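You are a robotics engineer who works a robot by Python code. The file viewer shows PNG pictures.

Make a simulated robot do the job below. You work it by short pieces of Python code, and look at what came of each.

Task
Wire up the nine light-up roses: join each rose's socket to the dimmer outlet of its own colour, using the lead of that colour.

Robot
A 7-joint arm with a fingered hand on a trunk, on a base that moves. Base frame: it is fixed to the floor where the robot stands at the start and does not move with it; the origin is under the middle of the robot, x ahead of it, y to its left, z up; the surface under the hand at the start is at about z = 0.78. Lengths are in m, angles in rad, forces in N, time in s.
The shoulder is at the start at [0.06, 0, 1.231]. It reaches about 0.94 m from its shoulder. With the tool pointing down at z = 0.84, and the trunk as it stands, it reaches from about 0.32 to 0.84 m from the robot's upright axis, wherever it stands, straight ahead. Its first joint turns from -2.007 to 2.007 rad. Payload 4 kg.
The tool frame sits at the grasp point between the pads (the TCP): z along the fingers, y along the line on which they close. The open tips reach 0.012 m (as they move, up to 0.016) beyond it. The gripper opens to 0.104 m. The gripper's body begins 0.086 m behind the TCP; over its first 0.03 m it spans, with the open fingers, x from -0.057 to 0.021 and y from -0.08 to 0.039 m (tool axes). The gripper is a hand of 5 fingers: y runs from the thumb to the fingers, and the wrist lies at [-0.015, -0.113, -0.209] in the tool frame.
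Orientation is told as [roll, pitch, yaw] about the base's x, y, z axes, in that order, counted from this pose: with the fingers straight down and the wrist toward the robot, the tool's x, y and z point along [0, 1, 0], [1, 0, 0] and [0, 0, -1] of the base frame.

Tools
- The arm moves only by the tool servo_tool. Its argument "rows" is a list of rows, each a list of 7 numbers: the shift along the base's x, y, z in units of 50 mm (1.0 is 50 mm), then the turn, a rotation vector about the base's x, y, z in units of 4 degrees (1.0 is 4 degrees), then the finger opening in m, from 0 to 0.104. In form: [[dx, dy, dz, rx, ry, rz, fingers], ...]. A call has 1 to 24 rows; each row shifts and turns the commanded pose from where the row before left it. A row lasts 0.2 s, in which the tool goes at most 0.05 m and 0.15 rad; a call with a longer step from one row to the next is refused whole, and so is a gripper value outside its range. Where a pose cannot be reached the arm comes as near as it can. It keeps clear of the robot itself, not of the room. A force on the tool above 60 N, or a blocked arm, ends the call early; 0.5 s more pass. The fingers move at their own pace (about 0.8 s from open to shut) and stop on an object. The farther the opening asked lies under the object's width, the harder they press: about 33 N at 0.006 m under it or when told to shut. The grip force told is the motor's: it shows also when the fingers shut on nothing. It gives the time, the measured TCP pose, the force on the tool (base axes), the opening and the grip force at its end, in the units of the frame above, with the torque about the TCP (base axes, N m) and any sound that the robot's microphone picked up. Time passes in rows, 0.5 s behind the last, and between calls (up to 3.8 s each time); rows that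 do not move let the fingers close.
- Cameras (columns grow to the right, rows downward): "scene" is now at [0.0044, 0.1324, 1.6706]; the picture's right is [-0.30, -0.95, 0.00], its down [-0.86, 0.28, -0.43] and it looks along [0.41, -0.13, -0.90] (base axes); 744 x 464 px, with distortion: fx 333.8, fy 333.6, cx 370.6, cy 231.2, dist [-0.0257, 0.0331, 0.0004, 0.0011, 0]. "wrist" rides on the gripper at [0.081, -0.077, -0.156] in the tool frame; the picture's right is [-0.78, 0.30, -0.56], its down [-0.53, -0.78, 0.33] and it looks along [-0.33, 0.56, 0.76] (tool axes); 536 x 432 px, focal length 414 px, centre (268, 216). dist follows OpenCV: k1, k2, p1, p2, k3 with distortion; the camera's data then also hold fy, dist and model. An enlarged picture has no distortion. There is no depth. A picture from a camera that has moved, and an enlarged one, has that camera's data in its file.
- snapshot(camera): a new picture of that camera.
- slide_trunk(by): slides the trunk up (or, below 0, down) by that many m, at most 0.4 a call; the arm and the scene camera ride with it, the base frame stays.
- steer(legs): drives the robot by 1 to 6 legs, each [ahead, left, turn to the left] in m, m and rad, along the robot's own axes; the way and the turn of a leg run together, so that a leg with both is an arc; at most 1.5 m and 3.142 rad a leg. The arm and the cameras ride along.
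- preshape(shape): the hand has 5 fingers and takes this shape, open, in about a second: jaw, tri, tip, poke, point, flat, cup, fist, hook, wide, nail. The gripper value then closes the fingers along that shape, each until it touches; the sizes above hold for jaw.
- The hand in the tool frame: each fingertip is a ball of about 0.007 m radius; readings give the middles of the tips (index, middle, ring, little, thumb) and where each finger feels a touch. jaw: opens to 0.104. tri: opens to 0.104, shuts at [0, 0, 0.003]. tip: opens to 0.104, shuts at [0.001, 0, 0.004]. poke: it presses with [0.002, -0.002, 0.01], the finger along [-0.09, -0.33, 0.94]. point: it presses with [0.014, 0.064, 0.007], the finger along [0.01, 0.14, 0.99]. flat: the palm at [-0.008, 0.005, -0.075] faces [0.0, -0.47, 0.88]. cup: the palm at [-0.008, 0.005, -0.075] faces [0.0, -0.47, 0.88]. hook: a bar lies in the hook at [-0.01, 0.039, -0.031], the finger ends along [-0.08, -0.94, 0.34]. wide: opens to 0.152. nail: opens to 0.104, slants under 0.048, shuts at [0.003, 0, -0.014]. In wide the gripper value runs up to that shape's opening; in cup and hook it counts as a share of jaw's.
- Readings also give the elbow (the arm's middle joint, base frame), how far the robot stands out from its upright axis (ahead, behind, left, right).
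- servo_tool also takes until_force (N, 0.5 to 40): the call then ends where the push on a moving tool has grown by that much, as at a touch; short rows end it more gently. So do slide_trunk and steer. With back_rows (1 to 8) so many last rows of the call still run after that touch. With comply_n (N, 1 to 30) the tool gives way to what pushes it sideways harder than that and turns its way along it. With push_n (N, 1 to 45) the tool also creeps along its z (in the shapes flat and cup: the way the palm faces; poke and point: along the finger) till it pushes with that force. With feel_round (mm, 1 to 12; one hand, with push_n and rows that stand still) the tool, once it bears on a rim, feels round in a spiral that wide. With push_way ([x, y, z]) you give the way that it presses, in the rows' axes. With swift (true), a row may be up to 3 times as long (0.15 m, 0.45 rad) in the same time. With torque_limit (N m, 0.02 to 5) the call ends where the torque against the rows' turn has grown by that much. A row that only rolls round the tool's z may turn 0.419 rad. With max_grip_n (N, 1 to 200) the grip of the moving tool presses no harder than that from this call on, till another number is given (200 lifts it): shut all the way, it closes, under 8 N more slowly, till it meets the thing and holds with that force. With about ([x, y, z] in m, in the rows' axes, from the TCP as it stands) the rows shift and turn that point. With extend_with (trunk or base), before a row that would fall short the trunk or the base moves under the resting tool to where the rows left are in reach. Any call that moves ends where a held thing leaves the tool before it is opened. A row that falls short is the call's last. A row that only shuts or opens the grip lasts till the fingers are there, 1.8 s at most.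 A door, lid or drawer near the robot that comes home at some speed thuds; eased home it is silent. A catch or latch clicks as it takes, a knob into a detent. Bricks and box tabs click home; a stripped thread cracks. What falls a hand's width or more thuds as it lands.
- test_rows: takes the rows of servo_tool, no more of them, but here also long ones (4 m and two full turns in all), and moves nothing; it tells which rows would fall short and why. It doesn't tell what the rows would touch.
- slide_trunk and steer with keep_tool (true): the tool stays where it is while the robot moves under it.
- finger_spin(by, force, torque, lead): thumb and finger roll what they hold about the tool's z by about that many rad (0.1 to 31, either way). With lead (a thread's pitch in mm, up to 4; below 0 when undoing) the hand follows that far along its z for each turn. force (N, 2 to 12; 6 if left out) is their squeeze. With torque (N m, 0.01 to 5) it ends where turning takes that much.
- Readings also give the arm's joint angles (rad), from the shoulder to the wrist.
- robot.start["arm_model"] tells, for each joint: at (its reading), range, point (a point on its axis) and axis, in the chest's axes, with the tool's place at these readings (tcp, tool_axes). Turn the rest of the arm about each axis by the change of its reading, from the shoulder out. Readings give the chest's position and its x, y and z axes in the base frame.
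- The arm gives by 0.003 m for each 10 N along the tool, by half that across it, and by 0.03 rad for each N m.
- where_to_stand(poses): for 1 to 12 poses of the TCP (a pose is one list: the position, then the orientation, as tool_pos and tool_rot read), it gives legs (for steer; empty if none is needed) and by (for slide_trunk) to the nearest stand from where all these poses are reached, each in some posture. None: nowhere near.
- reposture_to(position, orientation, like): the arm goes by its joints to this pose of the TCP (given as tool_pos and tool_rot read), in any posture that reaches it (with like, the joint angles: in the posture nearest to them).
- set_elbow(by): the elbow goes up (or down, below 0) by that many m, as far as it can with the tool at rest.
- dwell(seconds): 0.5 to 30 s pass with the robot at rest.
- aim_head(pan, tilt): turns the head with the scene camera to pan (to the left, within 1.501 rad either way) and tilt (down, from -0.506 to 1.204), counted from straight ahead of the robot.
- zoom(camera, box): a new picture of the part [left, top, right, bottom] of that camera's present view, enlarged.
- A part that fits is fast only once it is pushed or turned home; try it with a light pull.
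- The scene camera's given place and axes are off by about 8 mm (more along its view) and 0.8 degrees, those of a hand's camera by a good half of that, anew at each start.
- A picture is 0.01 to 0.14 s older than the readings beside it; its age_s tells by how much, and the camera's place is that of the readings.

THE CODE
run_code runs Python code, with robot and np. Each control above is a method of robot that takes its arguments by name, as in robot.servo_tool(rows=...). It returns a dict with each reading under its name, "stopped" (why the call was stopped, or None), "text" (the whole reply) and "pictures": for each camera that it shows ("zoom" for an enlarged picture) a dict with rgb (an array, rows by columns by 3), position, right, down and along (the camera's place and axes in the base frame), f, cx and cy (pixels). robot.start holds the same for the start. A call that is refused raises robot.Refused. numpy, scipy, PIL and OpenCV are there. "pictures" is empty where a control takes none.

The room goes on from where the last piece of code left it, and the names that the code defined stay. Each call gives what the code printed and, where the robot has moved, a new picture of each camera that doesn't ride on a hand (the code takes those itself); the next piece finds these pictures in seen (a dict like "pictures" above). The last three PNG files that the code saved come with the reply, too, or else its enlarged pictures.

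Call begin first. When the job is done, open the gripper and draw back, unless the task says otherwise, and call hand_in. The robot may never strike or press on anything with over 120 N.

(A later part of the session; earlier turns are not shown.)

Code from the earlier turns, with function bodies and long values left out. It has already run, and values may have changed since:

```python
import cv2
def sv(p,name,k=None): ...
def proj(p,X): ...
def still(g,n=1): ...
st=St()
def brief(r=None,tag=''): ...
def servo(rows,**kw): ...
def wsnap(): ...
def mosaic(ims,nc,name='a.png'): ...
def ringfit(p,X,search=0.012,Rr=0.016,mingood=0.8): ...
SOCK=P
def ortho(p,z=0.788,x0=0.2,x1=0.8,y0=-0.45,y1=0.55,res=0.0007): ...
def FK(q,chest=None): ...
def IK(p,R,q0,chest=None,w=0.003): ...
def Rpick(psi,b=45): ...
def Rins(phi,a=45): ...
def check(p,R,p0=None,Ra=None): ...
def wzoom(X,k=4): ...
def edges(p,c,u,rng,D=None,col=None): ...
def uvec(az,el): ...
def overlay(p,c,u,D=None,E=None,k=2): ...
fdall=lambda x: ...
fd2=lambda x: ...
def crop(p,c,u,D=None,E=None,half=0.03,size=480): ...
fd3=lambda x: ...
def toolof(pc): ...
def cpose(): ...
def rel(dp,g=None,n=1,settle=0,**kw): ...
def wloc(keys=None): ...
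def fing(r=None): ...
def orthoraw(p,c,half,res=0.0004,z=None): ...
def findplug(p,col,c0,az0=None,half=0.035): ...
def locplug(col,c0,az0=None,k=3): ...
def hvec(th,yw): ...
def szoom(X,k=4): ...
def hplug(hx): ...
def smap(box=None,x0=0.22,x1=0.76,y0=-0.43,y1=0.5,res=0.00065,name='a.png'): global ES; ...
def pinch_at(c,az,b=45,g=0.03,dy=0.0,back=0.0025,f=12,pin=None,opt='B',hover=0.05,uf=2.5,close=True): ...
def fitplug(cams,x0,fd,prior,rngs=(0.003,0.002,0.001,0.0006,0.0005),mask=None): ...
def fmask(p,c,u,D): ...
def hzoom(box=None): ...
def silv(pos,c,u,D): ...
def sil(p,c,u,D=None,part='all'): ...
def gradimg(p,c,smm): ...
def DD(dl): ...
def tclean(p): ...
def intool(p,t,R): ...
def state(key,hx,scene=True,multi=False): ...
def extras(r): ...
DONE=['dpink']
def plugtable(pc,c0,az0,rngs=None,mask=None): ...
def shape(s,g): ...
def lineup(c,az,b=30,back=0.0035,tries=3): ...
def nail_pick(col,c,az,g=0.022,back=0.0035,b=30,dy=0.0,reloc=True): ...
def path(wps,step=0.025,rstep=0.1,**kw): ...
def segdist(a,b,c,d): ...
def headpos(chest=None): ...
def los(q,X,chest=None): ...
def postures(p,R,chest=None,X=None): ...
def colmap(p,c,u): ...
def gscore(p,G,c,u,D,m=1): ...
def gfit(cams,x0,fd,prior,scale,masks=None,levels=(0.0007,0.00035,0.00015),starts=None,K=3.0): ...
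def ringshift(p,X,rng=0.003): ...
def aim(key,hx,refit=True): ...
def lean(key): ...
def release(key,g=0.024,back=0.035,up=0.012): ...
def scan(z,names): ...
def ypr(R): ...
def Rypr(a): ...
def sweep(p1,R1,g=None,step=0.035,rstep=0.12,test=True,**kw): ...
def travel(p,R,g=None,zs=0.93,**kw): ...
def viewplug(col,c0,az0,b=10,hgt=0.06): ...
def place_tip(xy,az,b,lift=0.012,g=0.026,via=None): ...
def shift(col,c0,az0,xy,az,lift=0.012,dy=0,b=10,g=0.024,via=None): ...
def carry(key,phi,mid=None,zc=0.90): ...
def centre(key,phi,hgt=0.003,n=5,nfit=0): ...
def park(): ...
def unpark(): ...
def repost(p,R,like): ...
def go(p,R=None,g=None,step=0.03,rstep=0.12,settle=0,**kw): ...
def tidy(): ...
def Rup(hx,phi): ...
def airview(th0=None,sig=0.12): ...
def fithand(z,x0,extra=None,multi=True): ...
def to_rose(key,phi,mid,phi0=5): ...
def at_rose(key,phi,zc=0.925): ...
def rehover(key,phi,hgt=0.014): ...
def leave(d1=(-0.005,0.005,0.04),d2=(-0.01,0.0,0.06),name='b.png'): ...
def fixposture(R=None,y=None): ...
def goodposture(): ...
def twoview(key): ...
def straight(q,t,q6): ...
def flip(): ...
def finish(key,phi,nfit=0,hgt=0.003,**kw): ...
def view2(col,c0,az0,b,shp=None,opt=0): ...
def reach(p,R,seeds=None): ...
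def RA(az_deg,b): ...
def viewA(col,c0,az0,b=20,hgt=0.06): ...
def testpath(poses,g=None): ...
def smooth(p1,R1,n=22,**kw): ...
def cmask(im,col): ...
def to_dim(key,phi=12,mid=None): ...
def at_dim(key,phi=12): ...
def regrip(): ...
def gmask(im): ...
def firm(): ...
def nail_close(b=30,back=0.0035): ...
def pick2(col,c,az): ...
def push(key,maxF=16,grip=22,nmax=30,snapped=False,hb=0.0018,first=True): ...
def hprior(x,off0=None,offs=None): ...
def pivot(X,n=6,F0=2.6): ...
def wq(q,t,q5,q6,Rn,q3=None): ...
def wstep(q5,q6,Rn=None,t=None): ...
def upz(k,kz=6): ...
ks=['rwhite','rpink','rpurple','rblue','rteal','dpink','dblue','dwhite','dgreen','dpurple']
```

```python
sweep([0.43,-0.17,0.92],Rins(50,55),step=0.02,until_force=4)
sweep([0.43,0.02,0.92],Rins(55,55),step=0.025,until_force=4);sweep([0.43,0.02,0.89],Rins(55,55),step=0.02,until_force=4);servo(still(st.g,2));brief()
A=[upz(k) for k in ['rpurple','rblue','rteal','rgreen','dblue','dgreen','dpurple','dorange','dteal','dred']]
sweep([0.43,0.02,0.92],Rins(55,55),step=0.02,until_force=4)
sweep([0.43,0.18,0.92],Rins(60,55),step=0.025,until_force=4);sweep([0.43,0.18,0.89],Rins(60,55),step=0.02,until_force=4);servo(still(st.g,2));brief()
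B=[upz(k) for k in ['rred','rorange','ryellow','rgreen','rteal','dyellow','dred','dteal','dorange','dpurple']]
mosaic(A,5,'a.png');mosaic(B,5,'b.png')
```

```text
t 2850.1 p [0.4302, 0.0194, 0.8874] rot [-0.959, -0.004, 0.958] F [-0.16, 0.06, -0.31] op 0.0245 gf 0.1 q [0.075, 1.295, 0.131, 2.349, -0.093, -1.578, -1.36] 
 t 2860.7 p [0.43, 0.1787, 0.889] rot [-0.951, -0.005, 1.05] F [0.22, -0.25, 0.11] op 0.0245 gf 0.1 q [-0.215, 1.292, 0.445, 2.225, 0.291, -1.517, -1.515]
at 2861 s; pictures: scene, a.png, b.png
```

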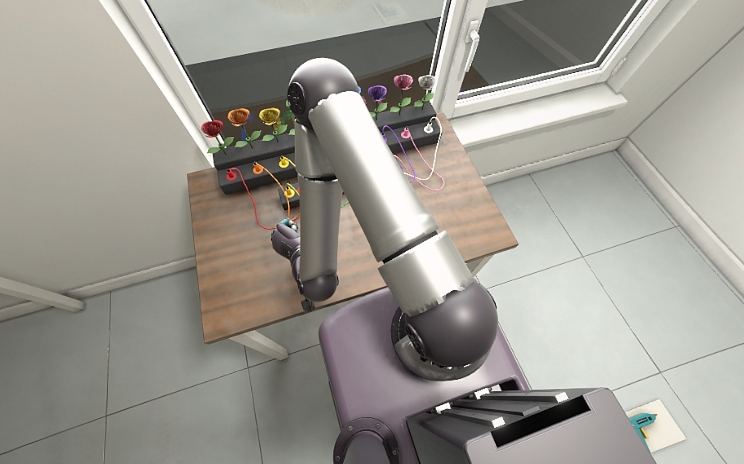

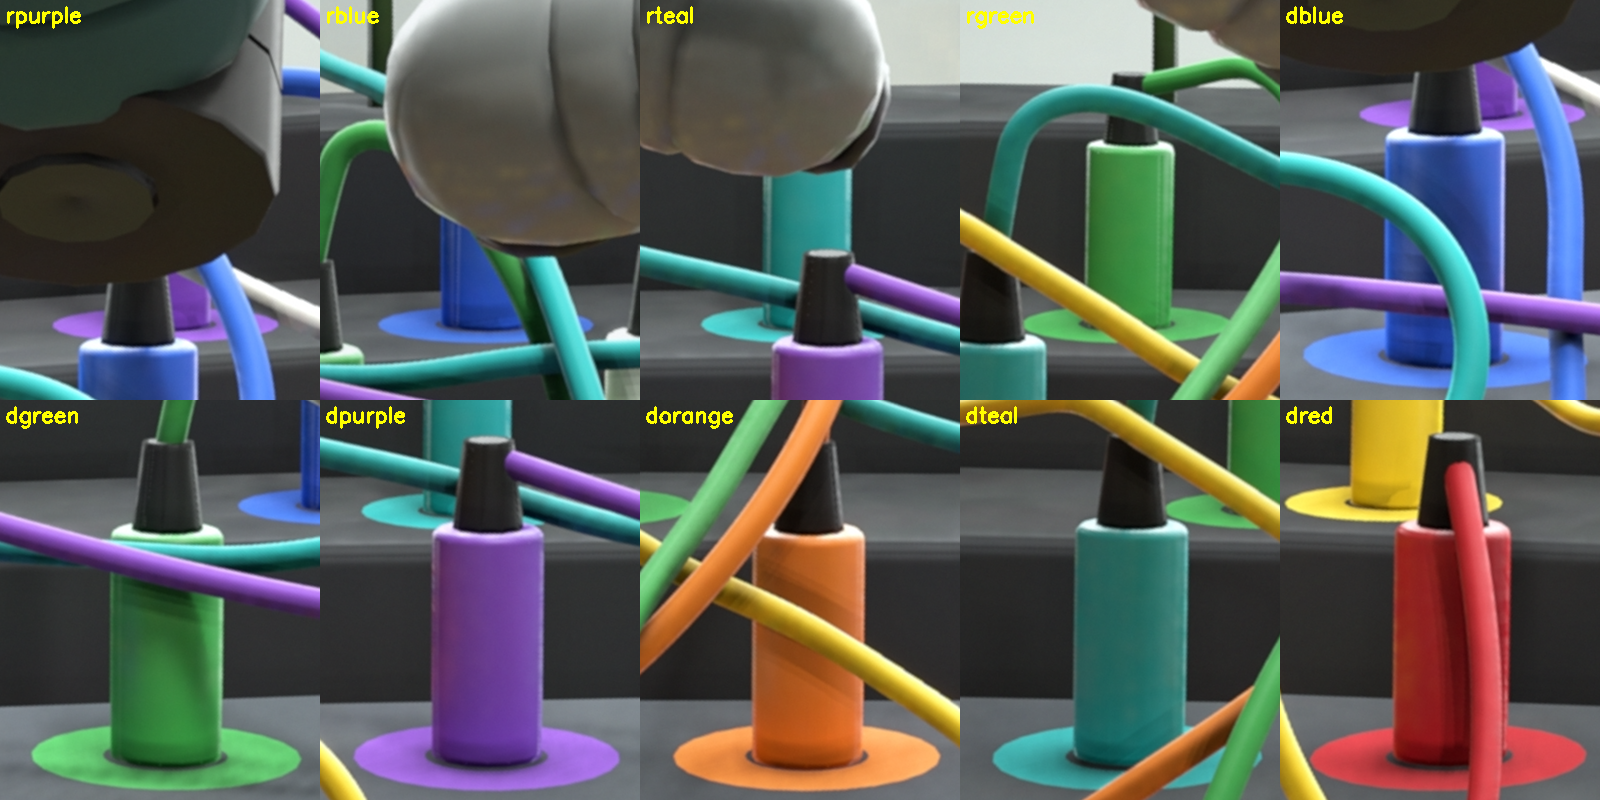

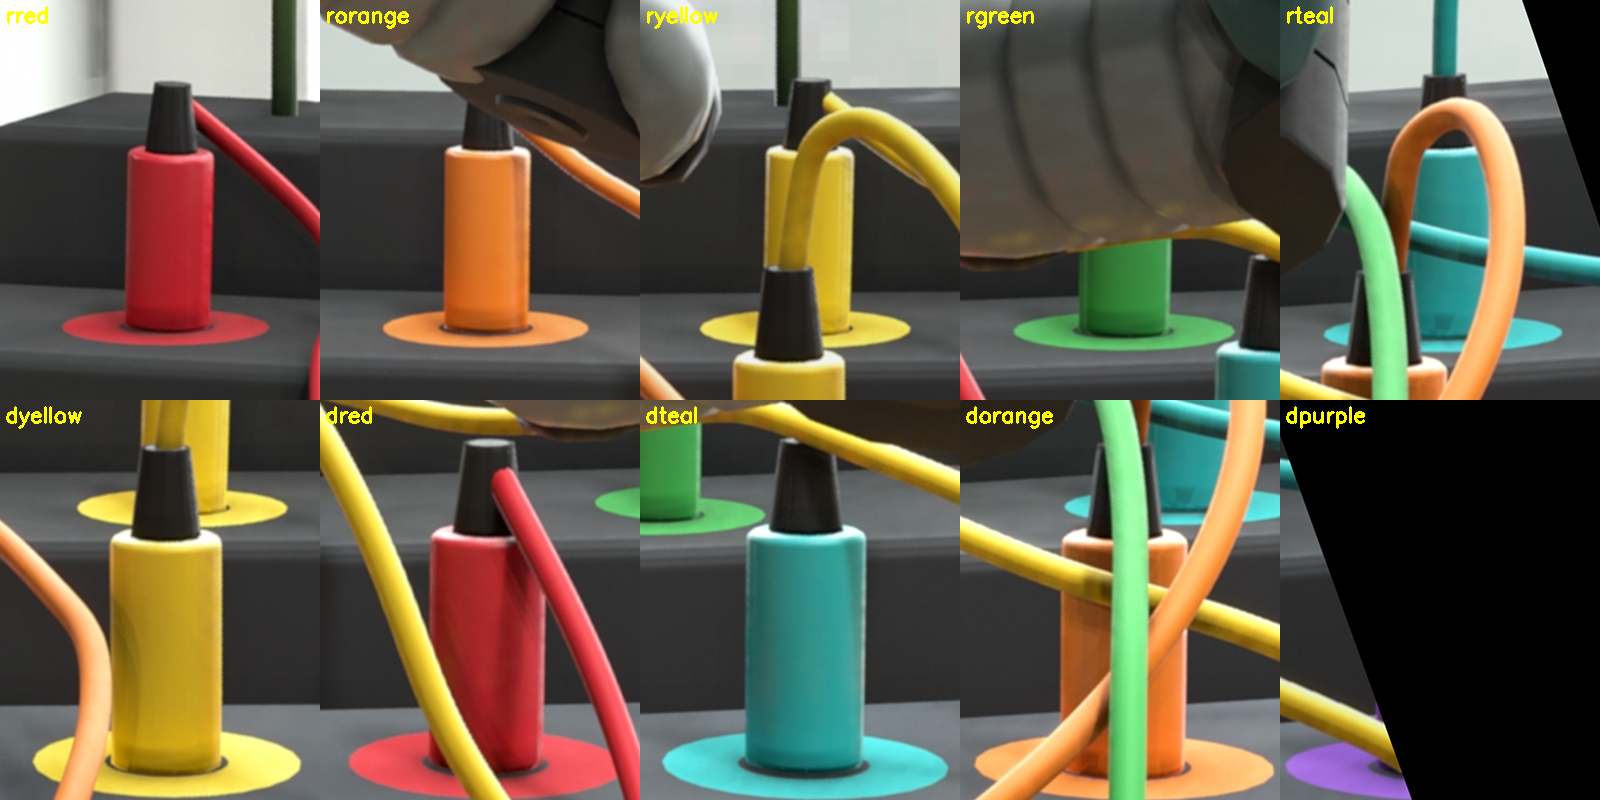

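```python
sweep([0.43,0.18,1.0],Rins(50,45),step=0.025,until_force=4)
sweep([0.45,0.05,1.03],Rins(20,30));goodposture();park()
shape('jaw',0.104) if False else None
st.r=robot.preshape(shape='jaw');servo(still(0.104,5),max_grip_n=200)
st.r=robot.dwell(seconds=5);brief();fing();print(st.r.get('heard'))
z=robot.zoom(camera='scene',box=[195,60,465,240])['pictures']['zoom'];sv(z,'c.png',2)
```

```text
t 2882.9 p [0.2204, -0.4474, 1.0011] rot [0.0, -0.001, -0.7] F [0.11, -0.05, 0.1] op 0.1028 gf 0.0 q [1.618, 0.658, 0.257, 1.957, 1.386, 0.274, -2.065] 
op 0.1028 gf 0.0 idx [0.0061, 0.0566, 0.0033] th [-0.0006, -0.0587, 0.0016] touch None
None
at 2883 s; pictures: scene, c.png
```

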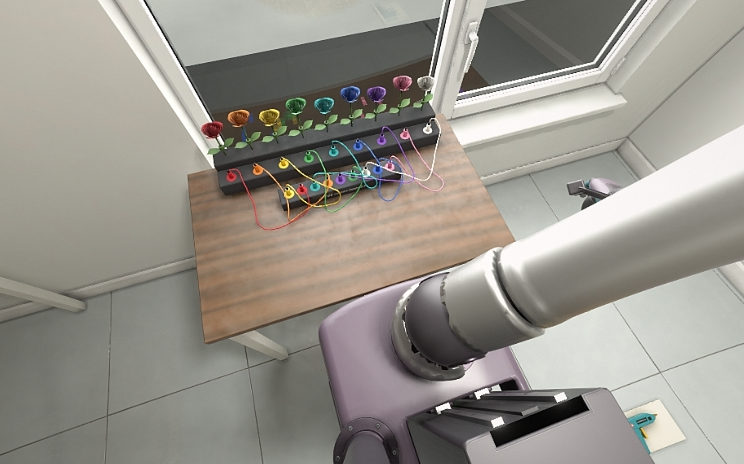

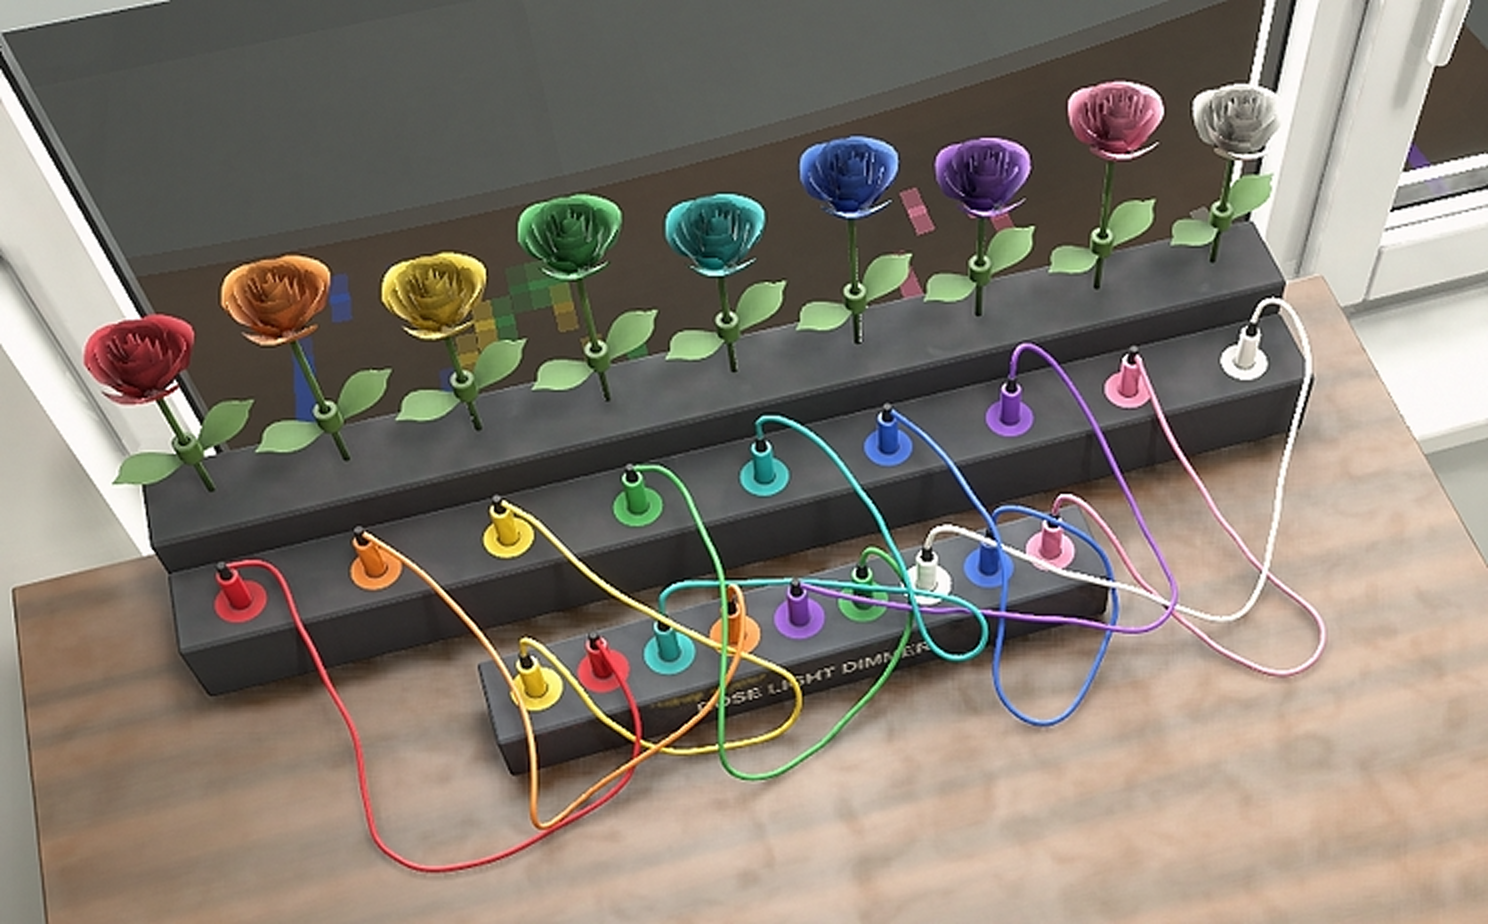

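Request:
hand_in()

```text
Handed in.
```

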